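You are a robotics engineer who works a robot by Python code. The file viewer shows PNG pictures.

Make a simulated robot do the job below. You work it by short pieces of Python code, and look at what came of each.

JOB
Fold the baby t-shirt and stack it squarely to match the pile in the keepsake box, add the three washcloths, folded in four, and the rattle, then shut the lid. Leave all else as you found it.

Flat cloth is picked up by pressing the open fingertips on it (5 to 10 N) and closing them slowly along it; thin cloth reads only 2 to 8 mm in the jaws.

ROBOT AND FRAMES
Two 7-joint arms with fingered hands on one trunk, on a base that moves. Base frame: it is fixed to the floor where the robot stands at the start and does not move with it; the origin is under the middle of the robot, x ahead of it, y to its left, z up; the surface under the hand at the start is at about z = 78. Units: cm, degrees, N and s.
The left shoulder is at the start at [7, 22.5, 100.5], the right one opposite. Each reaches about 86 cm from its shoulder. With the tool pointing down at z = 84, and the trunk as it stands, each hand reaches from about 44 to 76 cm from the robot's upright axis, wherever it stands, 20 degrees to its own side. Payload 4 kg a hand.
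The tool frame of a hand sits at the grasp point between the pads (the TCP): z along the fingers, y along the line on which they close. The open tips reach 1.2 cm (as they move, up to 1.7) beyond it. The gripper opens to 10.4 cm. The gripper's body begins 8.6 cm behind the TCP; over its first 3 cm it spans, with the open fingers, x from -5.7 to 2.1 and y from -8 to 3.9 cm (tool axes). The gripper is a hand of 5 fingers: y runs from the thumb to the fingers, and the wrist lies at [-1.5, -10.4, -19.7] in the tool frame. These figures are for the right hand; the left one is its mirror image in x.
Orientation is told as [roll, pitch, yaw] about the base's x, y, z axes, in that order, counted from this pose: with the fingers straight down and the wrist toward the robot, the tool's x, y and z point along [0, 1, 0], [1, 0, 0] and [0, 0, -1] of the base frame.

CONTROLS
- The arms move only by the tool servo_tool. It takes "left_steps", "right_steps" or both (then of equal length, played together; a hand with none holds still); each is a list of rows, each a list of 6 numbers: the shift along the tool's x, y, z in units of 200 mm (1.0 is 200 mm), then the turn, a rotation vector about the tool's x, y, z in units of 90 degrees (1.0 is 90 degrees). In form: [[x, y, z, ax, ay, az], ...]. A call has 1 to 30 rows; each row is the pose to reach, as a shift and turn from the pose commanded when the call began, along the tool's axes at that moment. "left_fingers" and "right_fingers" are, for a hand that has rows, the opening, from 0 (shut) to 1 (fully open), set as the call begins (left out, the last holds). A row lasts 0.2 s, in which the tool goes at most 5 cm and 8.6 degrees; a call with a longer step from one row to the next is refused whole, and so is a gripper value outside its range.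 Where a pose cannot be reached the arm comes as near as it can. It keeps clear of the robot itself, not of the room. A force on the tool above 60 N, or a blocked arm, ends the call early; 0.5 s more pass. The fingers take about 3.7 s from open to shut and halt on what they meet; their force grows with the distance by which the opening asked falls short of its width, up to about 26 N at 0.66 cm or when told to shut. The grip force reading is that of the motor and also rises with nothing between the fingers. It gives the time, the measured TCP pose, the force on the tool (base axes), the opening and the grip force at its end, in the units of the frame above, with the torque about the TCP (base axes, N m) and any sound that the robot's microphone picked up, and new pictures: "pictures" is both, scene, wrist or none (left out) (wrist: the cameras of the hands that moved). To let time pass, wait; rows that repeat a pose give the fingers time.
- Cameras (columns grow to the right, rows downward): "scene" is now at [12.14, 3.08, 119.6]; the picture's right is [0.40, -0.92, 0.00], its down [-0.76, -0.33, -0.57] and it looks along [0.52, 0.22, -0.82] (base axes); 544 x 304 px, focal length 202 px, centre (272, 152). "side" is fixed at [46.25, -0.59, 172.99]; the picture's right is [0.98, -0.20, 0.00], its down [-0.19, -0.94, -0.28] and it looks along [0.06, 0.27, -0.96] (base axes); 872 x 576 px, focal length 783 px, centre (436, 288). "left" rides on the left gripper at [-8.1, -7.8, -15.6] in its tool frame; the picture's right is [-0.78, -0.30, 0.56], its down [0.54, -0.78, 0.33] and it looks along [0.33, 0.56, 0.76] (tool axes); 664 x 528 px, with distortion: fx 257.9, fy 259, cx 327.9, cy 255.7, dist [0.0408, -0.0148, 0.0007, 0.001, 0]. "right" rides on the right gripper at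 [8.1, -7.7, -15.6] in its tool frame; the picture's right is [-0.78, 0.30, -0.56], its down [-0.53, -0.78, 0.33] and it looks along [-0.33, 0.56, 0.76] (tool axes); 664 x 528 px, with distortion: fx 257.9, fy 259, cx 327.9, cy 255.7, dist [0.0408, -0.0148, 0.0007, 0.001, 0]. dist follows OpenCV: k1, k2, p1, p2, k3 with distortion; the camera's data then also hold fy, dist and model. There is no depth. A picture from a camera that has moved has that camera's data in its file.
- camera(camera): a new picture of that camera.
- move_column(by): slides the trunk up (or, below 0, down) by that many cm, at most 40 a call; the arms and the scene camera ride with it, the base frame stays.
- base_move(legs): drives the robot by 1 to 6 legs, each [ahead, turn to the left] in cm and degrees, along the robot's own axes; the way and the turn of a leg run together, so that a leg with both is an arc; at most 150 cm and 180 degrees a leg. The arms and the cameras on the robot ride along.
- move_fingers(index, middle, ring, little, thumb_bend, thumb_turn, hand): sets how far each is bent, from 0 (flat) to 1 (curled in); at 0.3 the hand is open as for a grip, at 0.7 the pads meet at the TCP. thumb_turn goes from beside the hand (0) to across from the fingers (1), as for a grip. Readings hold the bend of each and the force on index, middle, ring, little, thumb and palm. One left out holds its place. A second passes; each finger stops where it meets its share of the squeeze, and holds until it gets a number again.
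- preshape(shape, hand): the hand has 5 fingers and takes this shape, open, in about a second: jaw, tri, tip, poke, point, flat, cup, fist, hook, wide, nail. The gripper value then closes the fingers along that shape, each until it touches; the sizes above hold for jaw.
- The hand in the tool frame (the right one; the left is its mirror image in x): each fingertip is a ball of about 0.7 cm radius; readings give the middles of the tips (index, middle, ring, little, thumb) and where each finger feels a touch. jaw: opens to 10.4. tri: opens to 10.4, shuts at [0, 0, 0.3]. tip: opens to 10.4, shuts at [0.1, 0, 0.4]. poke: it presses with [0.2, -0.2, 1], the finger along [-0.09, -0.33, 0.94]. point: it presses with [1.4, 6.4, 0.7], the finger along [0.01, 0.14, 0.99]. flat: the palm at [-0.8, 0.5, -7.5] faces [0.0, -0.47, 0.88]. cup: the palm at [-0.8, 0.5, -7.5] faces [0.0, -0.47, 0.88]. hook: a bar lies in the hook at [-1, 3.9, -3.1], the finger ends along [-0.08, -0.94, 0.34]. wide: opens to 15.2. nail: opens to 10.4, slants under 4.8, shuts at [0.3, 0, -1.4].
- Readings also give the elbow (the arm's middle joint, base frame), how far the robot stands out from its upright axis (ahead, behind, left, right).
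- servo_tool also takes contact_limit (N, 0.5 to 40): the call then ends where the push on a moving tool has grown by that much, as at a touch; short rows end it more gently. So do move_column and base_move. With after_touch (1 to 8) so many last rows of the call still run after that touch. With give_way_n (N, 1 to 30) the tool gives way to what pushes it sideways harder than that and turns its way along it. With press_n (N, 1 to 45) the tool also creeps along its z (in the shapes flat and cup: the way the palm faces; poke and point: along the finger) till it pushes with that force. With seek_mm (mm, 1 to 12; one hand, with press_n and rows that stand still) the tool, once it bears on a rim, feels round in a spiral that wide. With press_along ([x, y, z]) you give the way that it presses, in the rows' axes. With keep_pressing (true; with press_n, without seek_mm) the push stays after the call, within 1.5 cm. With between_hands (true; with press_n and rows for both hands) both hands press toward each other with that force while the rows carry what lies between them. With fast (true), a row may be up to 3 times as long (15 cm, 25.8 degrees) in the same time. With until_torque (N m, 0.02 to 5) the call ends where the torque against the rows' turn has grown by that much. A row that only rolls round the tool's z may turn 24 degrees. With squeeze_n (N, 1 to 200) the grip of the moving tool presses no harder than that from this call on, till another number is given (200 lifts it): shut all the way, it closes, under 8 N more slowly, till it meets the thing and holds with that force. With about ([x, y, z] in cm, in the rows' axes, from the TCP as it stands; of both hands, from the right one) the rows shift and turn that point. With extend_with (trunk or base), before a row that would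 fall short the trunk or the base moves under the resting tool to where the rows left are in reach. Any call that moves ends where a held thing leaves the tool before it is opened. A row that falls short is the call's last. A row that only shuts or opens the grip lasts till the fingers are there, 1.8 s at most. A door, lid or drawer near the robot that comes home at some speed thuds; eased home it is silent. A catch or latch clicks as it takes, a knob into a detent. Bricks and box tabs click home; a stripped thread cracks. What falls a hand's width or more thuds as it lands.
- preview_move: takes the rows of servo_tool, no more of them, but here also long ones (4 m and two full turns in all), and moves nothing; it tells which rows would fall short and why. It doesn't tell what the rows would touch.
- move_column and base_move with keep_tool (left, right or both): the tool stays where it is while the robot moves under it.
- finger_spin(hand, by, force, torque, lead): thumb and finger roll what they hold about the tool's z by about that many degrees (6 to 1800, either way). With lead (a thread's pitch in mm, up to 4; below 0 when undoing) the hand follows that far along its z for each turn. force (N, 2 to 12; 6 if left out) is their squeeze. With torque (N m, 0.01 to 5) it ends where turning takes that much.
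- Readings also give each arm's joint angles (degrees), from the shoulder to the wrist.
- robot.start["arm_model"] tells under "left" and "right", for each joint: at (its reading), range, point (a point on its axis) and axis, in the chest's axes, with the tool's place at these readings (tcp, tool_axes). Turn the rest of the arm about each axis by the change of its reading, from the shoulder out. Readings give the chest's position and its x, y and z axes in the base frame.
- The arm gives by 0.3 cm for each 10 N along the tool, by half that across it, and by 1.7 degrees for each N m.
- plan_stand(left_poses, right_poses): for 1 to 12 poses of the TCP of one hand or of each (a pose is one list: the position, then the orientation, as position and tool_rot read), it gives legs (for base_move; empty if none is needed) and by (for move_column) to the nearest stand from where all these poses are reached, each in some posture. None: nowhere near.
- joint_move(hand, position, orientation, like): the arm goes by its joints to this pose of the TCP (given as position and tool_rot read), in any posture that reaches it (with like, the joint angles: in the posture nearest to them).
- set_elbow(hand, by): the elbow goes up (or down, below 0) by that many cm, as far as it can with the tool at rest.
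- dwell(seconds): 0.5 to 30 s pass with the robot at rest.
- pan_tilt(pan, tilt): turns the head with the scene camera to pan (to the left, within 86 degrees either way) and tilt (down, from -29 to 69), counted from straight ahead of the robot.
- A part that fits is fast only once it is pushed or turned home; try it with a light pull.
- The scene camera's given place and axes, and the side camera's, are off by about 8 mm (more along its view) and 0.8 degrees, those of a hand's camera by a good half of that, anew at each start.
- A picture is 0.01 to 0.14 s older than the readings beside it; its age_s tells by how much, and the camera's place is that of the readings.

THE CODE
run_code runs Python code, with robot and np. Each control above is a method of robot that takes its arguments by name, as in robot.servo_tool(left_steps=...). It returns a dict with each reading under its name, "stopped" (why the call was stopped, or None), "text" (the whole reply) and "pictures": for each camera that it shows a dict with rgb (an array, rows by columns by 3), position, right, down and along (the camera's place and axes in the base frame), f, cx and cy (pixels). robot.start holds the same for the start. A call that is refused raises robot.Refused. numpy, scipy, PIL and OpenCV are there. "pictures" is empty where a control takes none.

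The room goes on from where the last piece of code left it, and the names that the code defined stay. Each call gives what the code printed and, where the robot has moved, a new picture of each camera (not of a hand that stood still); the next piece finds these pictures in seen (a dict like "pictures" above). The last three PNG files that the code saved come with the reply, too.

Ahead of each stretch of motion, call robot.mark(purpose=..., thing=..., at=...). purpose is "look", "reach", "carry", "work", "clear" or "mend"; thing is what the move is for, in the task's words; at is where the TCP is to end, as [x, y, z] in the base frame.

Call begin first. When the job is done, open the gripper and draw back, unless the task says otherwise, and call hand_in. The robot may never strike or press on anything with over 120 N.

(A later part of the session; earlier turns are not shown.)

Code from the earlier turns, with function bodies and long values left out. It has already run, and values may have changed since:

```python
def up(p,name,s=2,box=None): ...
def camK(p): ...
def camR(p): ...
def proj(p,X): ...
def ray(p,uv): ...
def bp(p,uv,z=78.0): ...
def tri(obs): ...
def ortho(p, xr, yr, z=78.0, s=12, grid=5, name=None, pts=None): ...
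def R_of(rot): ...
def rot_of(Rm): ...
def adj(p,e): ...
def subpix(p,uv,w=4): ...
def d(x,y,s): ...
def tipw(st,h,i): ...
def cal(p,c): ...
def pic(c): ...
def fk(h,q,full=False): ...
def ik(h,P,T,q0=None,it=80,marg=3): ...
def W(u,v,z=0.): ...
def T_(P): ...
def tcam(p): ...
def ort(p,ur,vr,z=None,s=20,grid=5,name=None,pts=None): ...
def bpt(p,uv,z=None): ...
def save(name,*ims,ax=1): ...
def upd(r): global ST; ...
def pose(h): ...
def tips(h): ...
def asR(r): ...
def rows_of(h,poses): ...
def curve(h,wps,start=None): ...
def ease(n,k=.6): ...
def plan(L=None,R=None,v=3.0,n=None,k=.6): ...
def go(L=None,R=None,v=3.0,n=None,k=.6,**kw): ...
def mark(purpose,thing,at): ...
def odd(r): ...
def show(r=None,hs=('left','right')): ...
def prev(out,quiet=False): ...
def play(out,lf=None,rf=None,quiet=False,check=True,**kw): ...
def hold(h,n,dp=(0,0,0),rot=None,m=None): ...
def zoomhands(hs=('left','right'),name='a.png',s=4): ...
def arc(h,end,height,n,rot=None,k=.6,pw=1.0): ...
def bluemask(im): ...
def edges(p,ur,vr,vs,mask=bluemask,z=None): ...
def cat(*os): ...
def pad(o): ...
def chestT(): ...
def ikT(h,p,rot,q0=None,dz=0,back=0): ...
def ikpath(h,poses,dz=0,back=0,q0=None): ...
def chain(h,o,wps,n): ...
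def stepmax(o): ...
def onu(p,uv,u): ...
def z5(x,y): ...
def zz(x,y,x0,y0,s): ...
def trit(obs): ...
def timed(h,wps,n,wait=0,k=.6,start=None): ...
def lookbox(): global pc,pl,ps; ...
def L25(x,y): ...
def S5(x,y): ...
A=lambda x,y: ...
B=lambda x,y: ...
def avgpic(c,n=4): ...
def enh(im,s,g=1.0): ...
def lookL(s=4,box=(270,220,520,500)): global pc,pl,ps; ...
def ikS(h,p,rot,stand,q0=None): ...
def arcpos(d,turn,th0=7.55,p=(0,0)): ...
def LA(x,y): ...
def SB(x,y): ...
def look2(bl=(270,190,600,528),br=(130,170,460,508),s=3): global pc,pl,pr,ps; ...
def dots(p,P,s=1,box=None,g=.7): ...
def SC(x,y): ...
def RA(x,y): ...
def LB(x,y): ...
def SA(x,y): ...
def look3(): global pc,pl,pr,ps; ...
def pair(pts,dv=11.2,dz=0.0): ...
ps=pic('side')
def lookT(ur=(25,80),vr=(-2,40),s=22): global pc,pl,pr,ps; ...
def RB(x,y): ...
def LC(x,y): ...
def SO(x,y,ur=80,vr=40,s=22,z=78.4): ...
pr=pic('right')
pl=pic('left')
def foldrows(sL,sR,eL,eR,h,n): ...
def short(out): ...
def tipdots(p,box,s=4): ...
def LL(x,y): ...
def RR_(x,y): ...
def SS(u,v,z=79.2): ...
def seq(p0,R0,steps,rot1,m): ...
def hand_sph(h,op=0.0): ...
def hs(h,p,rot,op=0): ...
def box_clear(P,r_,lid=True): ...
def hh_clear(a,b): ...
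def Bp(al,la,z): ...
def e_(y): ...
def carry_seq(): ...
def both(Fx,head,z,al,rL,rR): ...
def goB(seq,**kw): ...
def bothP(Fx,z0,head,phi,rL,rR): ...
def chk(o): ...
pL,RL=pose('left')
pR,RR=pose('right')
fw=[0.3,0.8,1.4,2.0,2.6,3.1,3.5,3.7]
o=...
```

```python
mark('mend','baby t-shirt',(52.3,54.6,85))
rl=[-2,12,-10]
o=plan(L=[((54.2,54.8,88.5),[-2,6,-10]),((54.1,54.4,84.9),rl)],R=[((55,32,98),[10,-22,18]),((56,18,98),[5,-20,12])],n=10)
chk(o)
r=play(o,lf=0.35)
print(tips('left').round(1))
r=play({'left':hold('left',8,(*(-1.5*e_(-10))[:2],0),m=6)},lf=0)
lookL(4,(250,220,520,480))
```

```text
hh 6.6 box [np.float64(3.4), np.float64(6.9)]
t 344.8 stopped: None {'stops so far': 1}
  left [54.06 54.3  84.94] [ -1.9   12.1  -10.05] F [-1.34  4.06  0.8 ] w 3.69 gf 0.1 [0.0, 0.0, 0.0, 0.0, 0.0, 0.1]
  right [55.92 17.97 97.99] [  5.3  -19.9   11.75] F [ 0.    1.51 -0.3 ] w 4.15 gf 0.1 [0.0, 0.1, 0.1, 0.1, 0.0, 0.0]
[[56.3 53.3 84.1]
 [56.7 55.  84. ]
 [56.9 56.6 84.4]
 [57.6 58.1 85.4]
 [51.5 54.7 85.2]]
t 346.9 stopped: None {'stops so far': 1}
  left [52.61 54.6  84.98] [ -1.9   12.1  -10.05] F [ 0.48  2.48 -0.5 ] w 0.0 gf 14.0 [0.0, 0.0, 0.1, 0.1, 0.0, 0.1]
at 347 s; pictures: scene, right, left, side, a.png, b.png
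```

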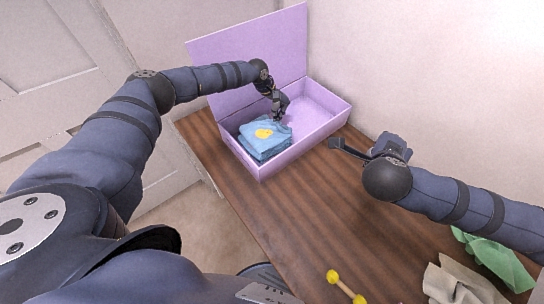

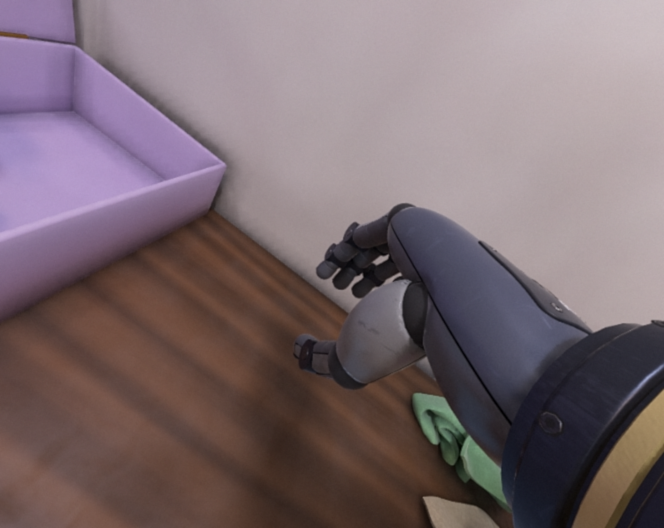

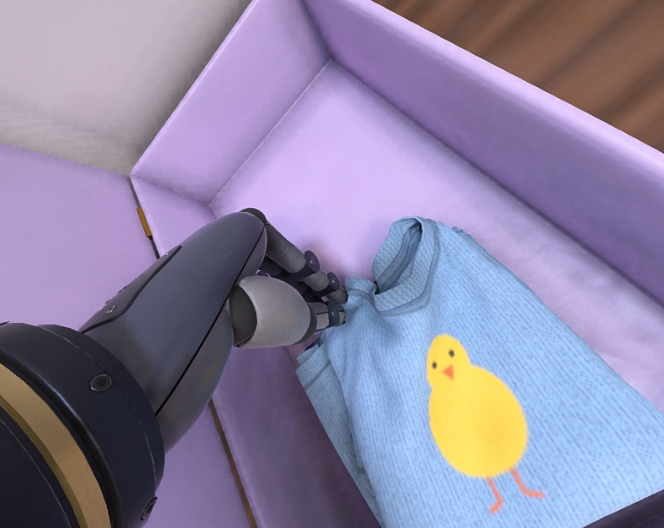

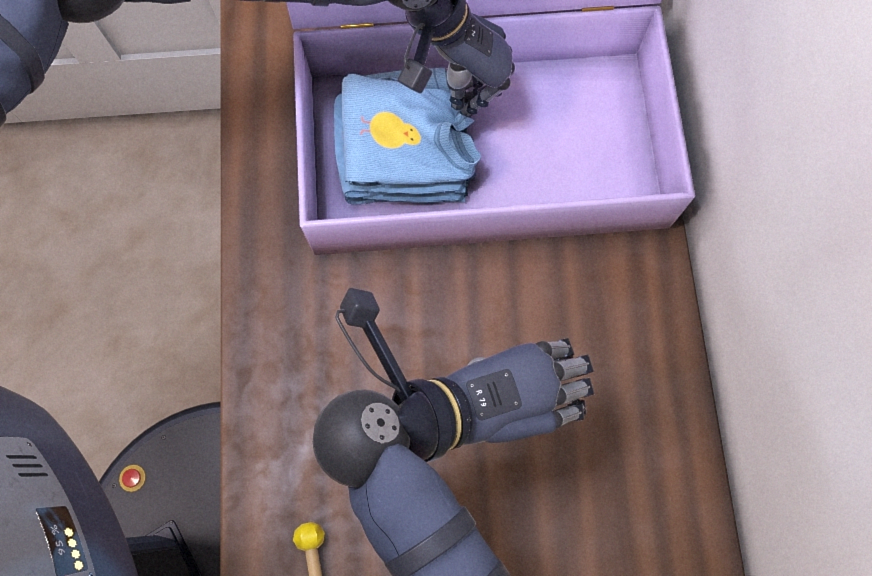

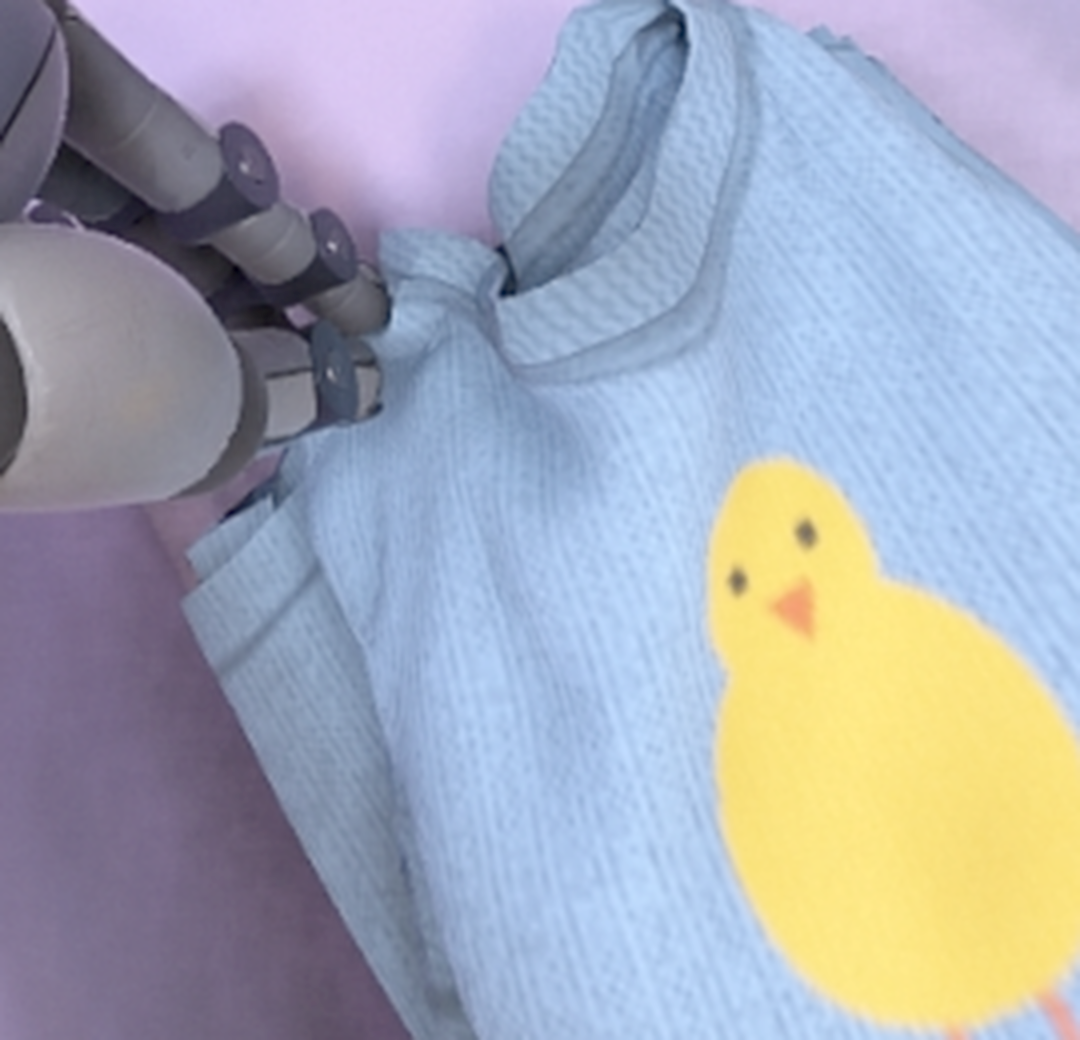

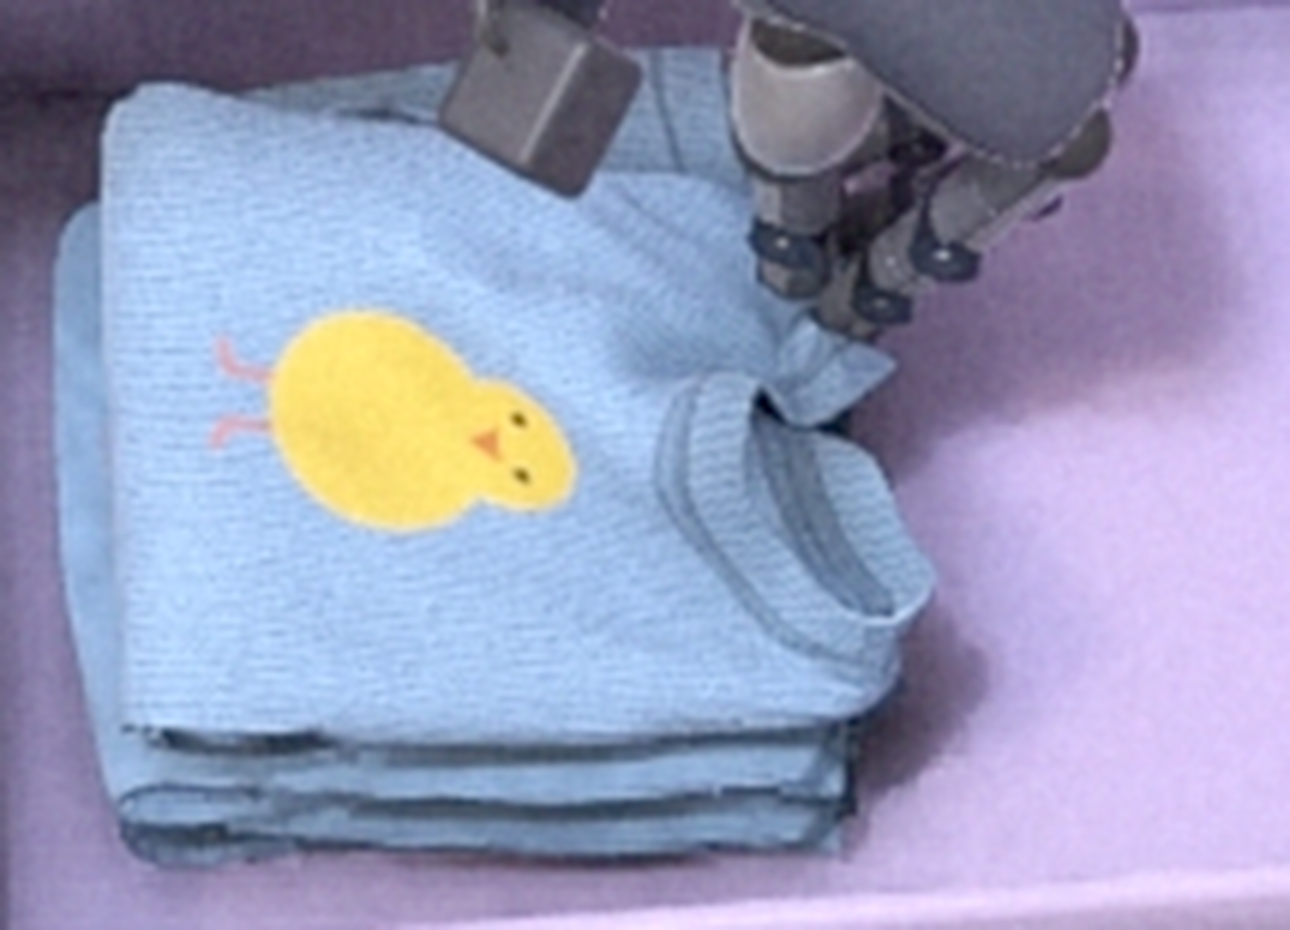

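```python
mark('mend','baby t-shirt',(52.3,57.6,85.3))
o=plan(L=[((52.5,55.2,86.2),[-1,11,-7]),((52.3,57.0,86.3),[0,10,-3]),((52.2,57.7,85.4),[0,10,-2])],n=7)
print([round(box_clear(*hs('left',a[0],rot_of(a[1]))),1) for a in o['left']])
r=play(o)
lookL(4,(250,220,520,480))
```

```text
[np.float64(4.0), np.float64(3.7), np.float64(3.3), np.float64(2.4), np.float64(1.6), np.float64(1.1), np.float64(0.7)]
t 348.8 stopped: None {'stops so far': 1}
  left [52.13 57.74 85.37] [-0.2   9.9  -1.95] F [0.4  2.27 0.8 ] w 0.0 gf 2.7 [0.0, 0.0, 0.0, 0.0, 0.0, 0.0]
at 349 s; pictures: scene, left, side, a.png, b.png
```

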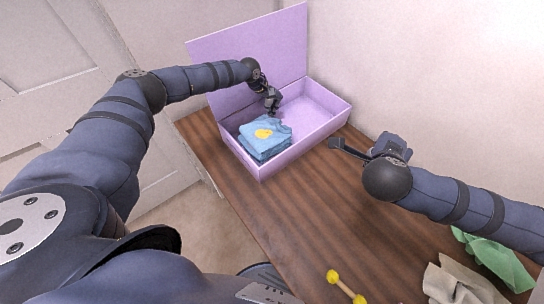

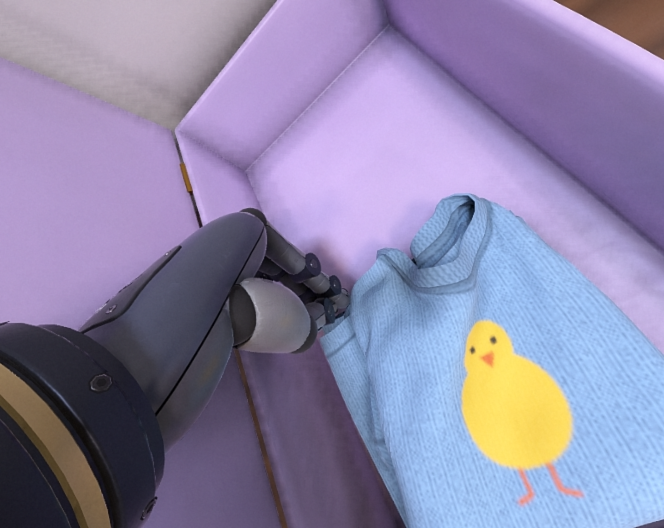

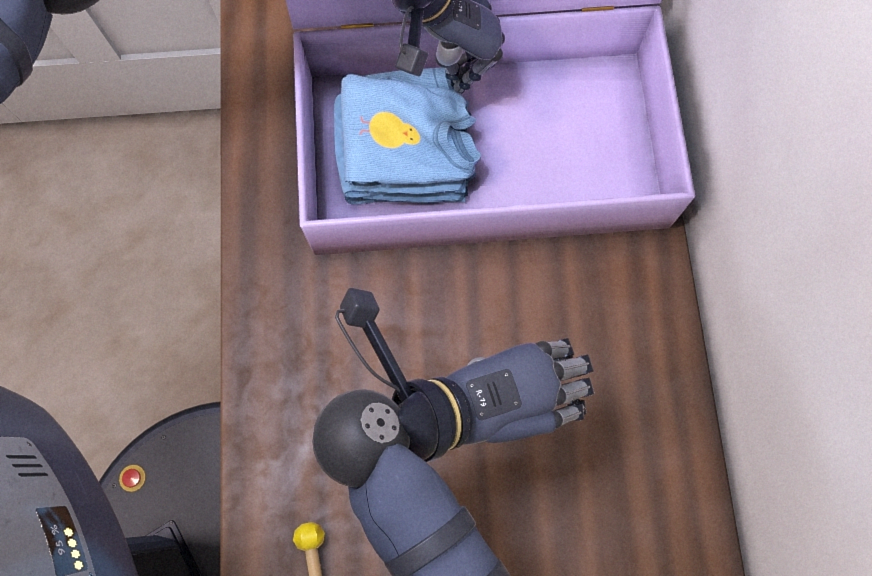

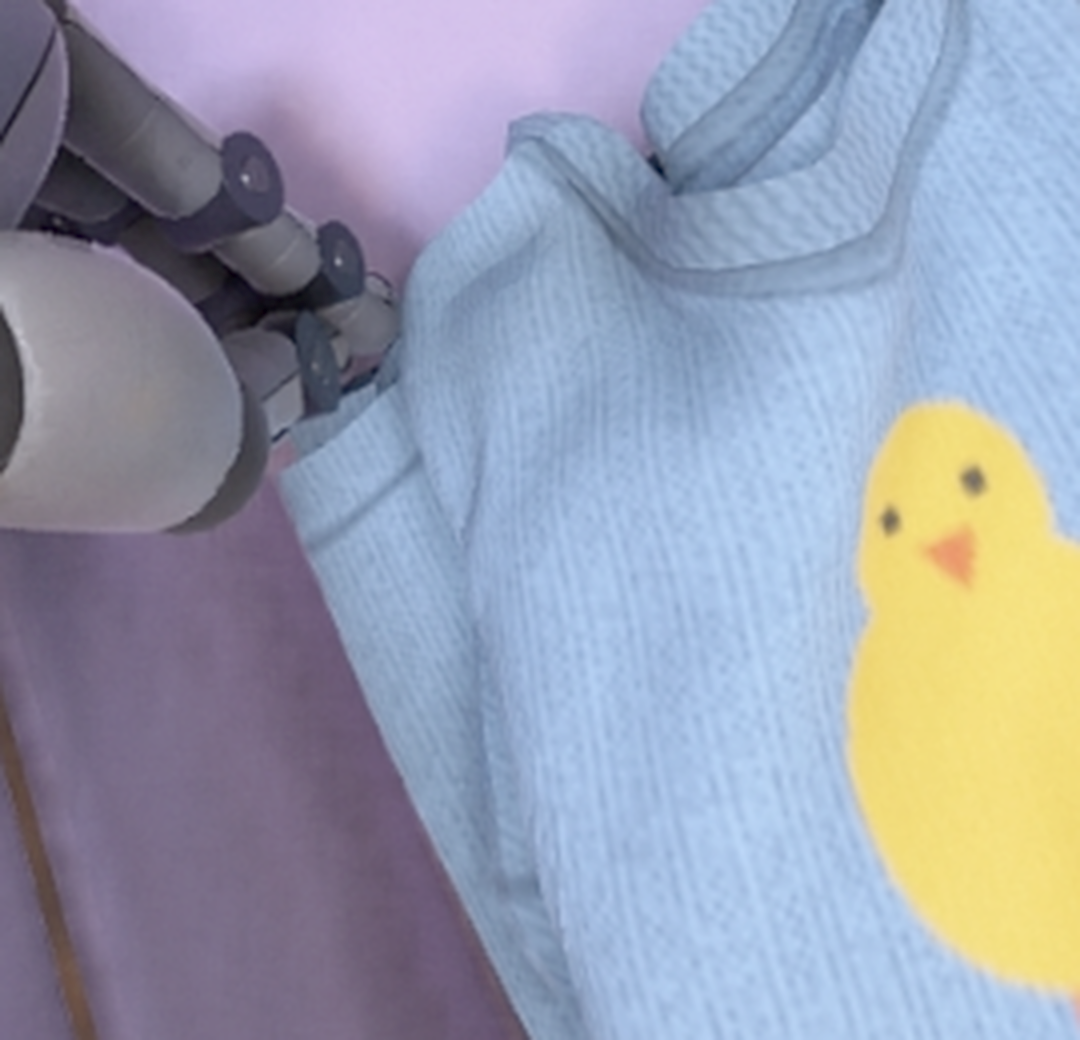

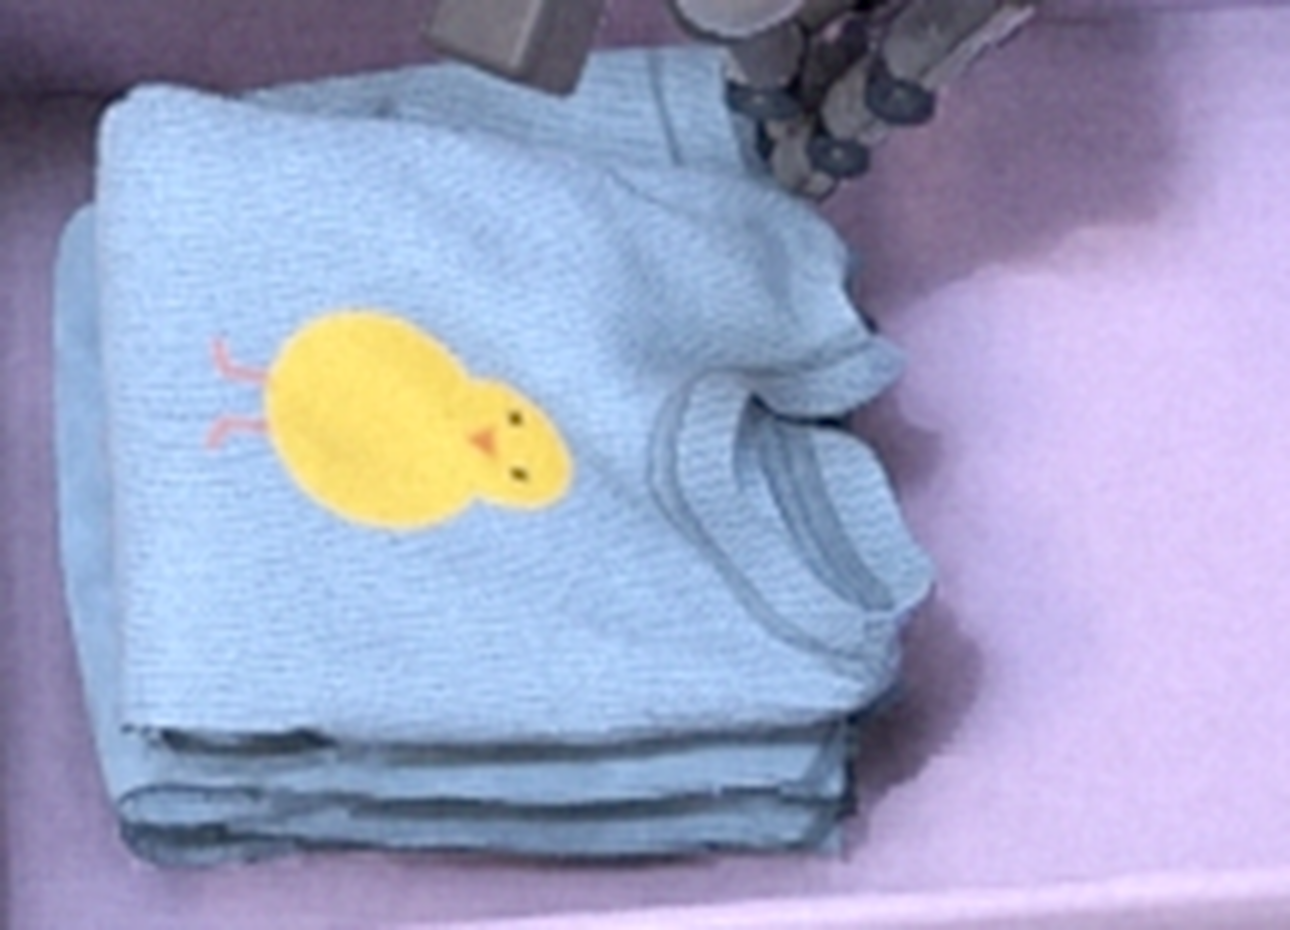

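```python
mark('mend','baby t-shirt',(51.2,54.0,84.8))
rl=[-2,8,-6]
o=plan(L=[((52.6,57.2,87.2),[0,9,-3]),((53.0,54.6,87.3),rl),((53.1,53.8,86.2),rl),((53.1,53.8,84.9),rl)],n=9)
r=play(o,lf=0.4)
print(tips('left').round(1))
r=play({'left':hold('left',10,(*(-1.9*e_(-6))[:2],0),m=7)},lf=0)
print(tips('left').round(1))
lookL(4,(250,220,520,480))
```

```text
t 351.0 stopped: None {'stops so far': 1}
  left [53.09 53.7  84.84] [-2.2   8.2  -5.95] F [0.15 1.94 1.2 ] w 4.06 gf 0.1 [0.0, 0.0, 0.0, 0.0, 0.0, 0.1]
[[55.6 52.7 84. ]
 [55.9 54.5 84. ]
 [56.1 56.2 84.4]
 [56.6 57.7 85.4]
 [50.2 54.  85. ]]
t 353.3 stopped: None {'stops so far': 1}
  left [51.28 53.91 84.89] [-2.1   8.2  -5.95] F [1.43 1.4  0.3 ] w 0.0 gf 26.1 [0.0, 0.1, 0.0, 0.1, 0.0, 0.0]
[[51.6 53.4 84.4]
 [51.7 55.1 84.4]
 [51.6 56.7 84.8]
 [52.  58.2 85.9]
 [50.4 54.1 84.6]]
at 354 s; pictures: scene, left, side, a.png, b.png
```

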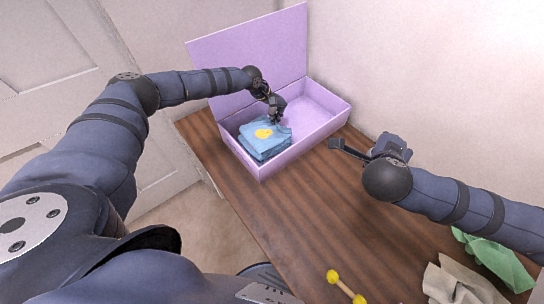

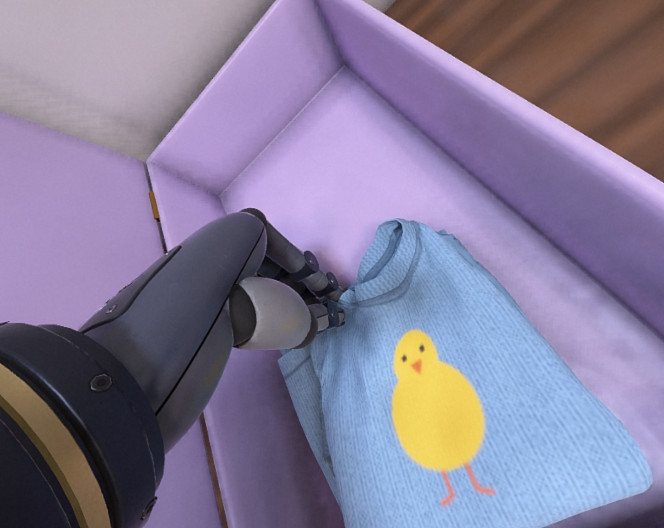

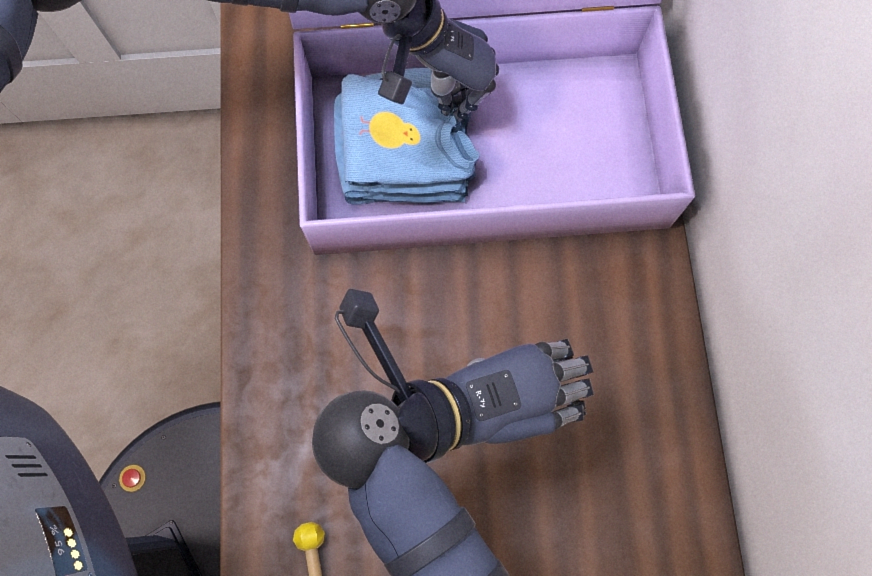

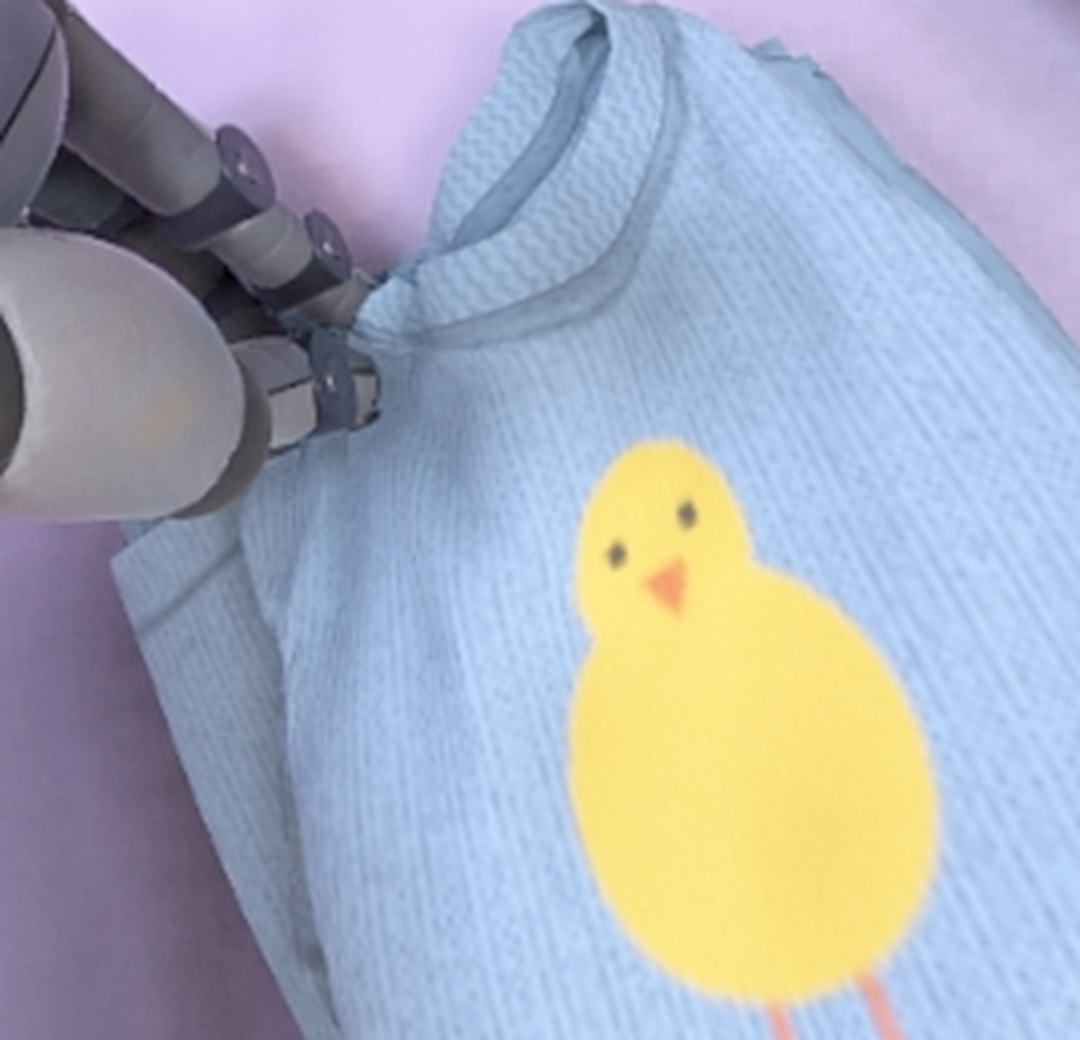

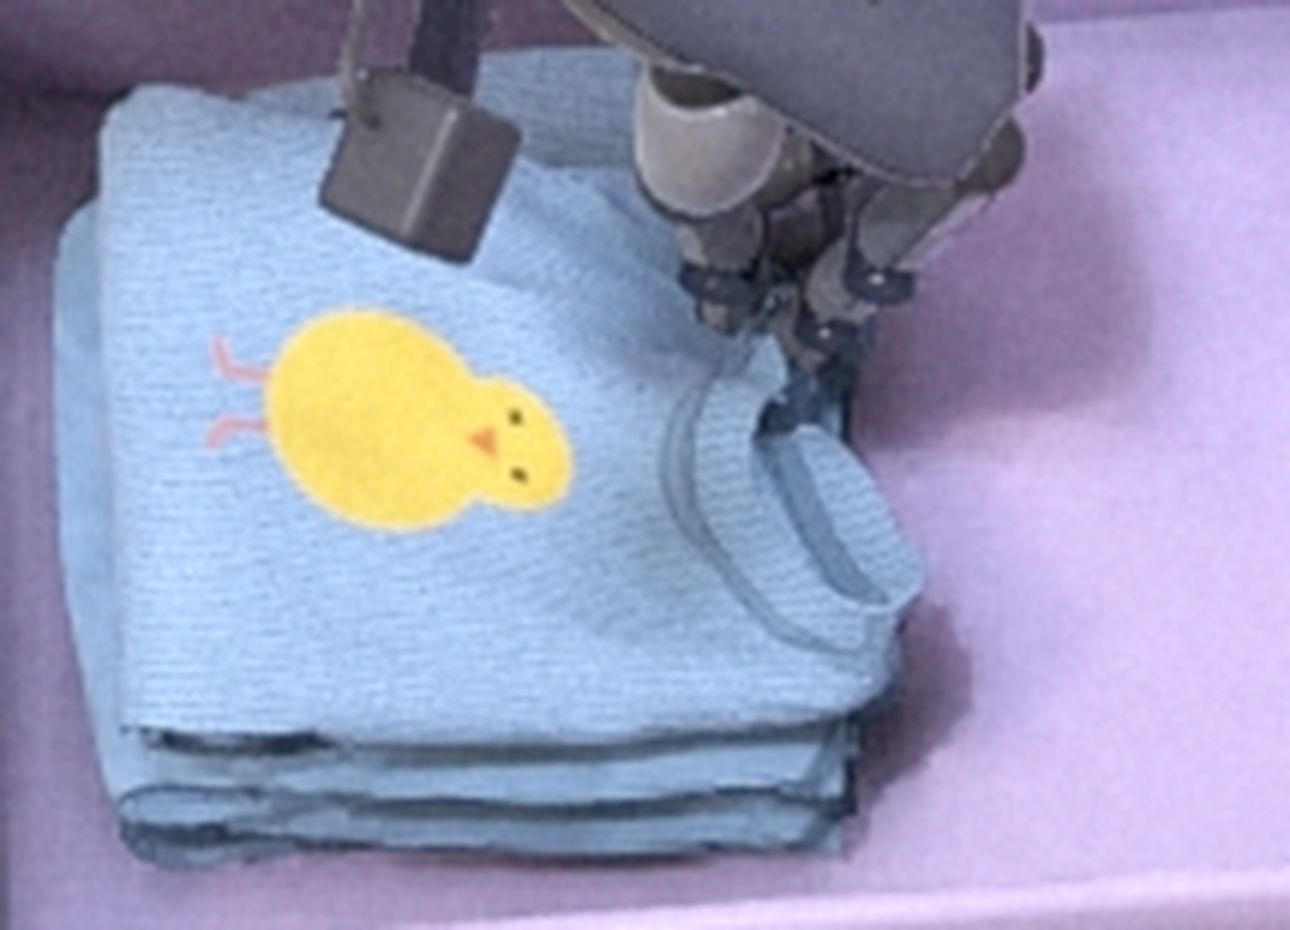

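```python
mark('mend','baby t-shirt',(50.9,56.7,85.3))
o=plan(L=[((51.1,54.4,86.4),[-1,8,-4]),((50.9,56.1,86.5),[0,8,0]),((50.9,56.8,85.4),[0,8,2])],n=7)
print([round(box_clear(*hs('left',a[0],rot_of(a[1]))),1) for a in o['left']])
r=play(o)
lookL(4,(250,220,520,480))
```

```text
[np.float64(4.4), np.float64(4.3), np.float64(3.9), np.float64(3.0), np.float64(2.3), np.float64(1.7), np.float64(1.4)]
t 355.3 stopped: None {'stops so far': 1}
  left [50.88 56.84 85.4 ] [0.   8.1  1.75] F [-0.53  2.45 -0.2 ] w 0.0 gf 26.6 [0.0, 0.1, 0.0, 0.1, 0.0, 0.0]
at 356 s; pictures: scene, left, side, a.png, b.png
```

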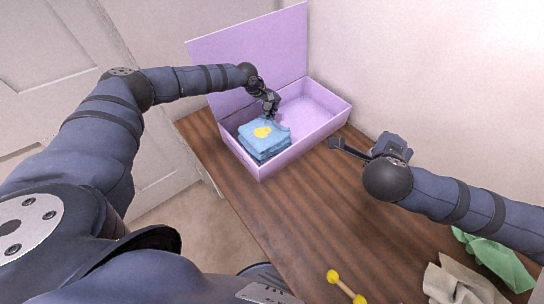

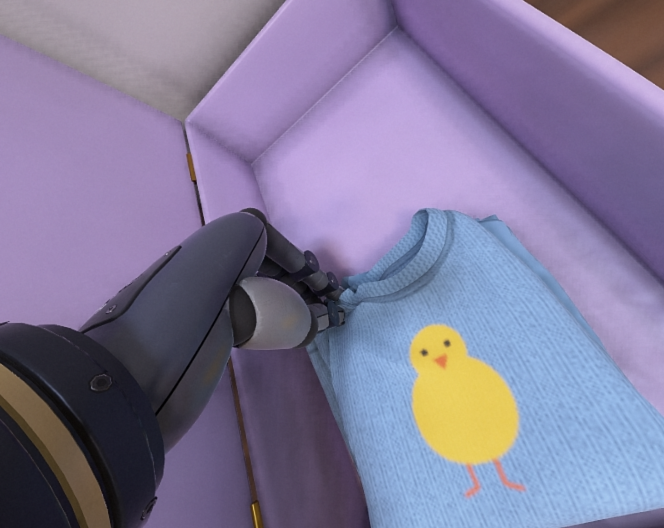

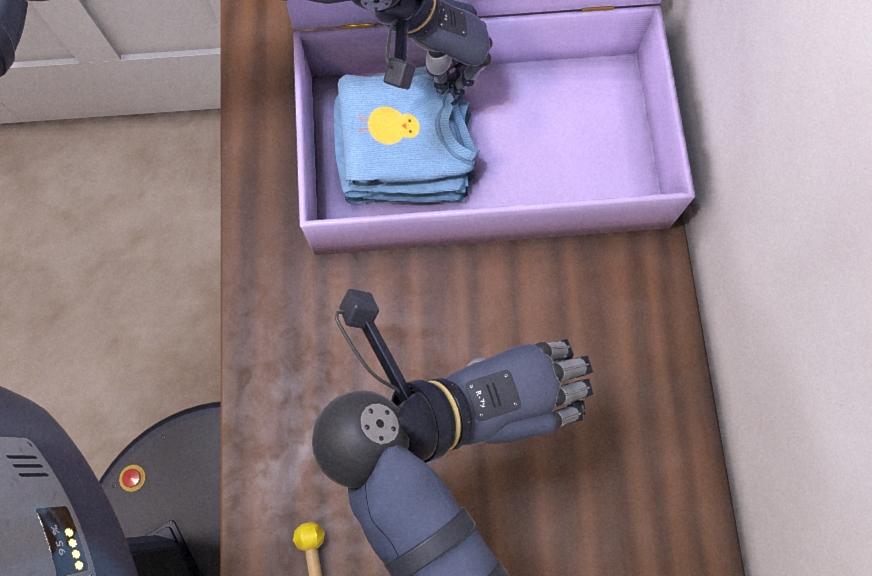

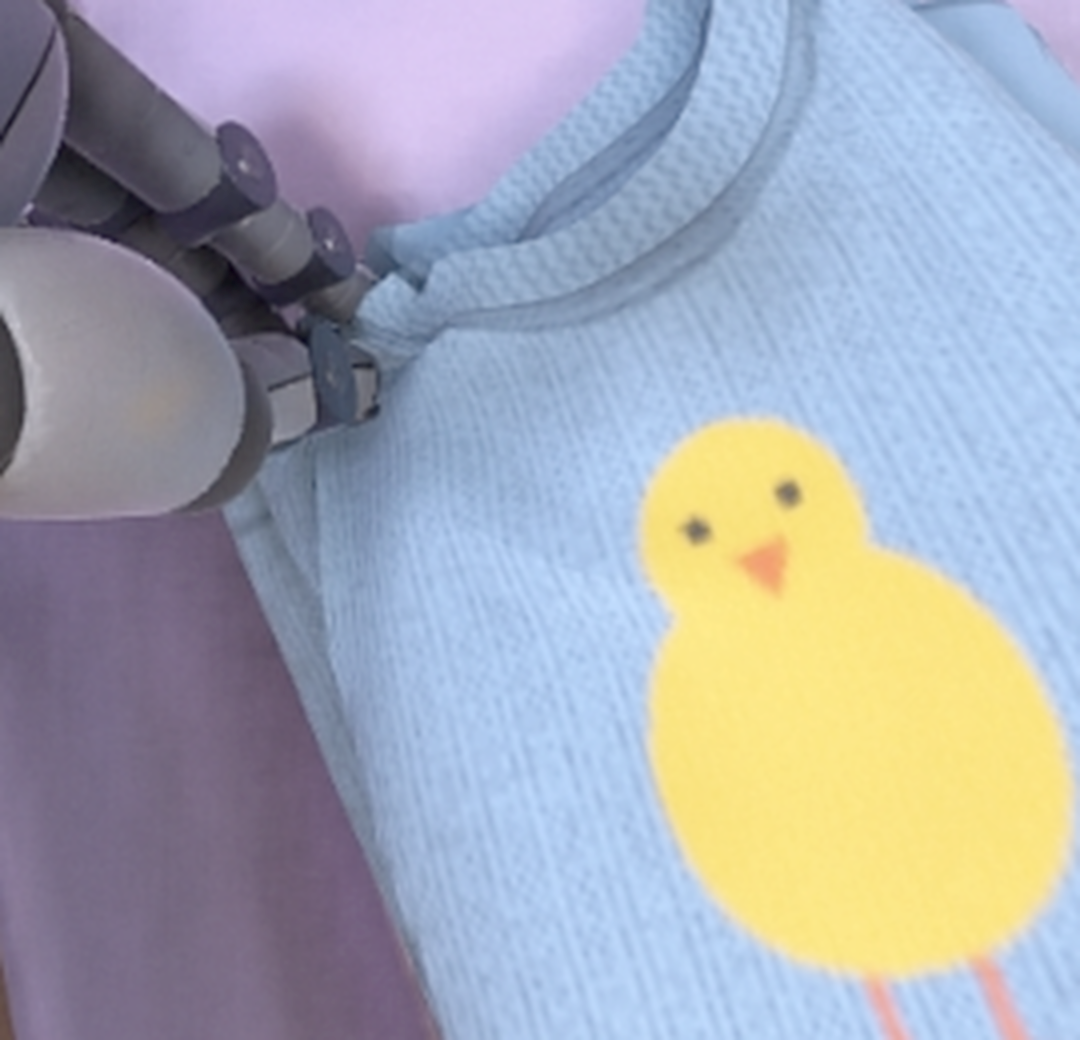

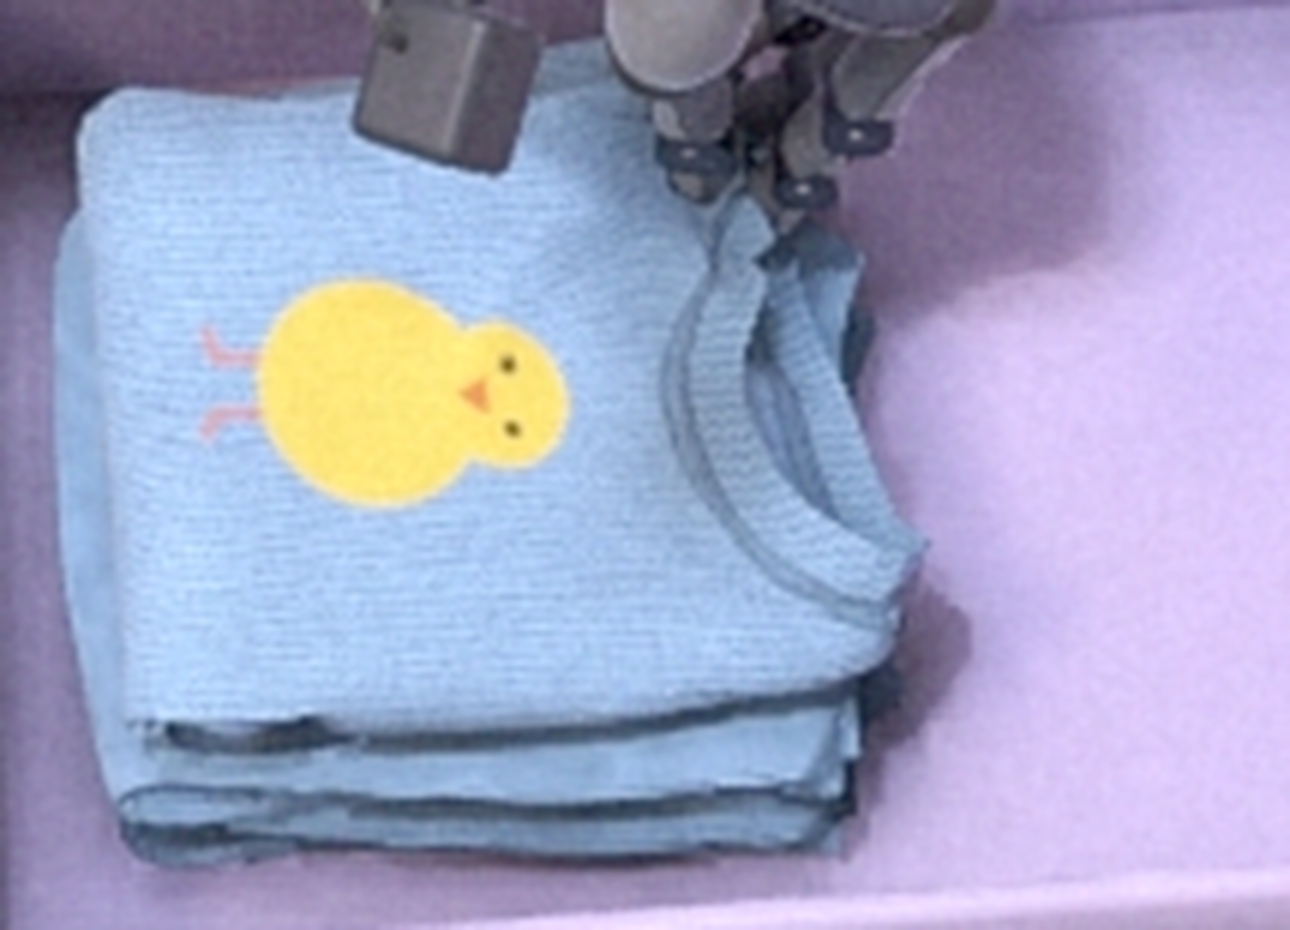

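```python
mark('clear','baby t-shirt',(52,30,100))
pL,RL=pose('left')
o={'left':seq(pL,RL,[[0.3,0,0.05],[0.7,0,.1],[1.2,0,.2],[1.6,0,.4],[1.9,0,.8],[2.2,0,1.6],[2.4,-0.1,3.0]],[0,6,2],6)}
r=play(o,lf=0.35,quiet=True)
r=go(L=[((53.5,54,94),[0,-3,0]),((53,43,98),[0,-12,-10]),((52,33,98),[0,-15,-20])],v=3.5)
lookL(4,(250,220,520,480))
ort(ps,(30,60),(38,66),z=85,s=32,name='a.png')
```

```text
t 359.9 stopped: None {'stops so far': 1}
  left [52.03 32.97 98.06] [ -0.2  -15.2  -19.85] F [ 0.96  2.65 -1.3 ] w 3.54 gf 0.1 [0.0, 0.0, 0.0, 0.1, 0.0, 0.0]
at 360 s; pictures: scene, left, side, b.png, a.png
```

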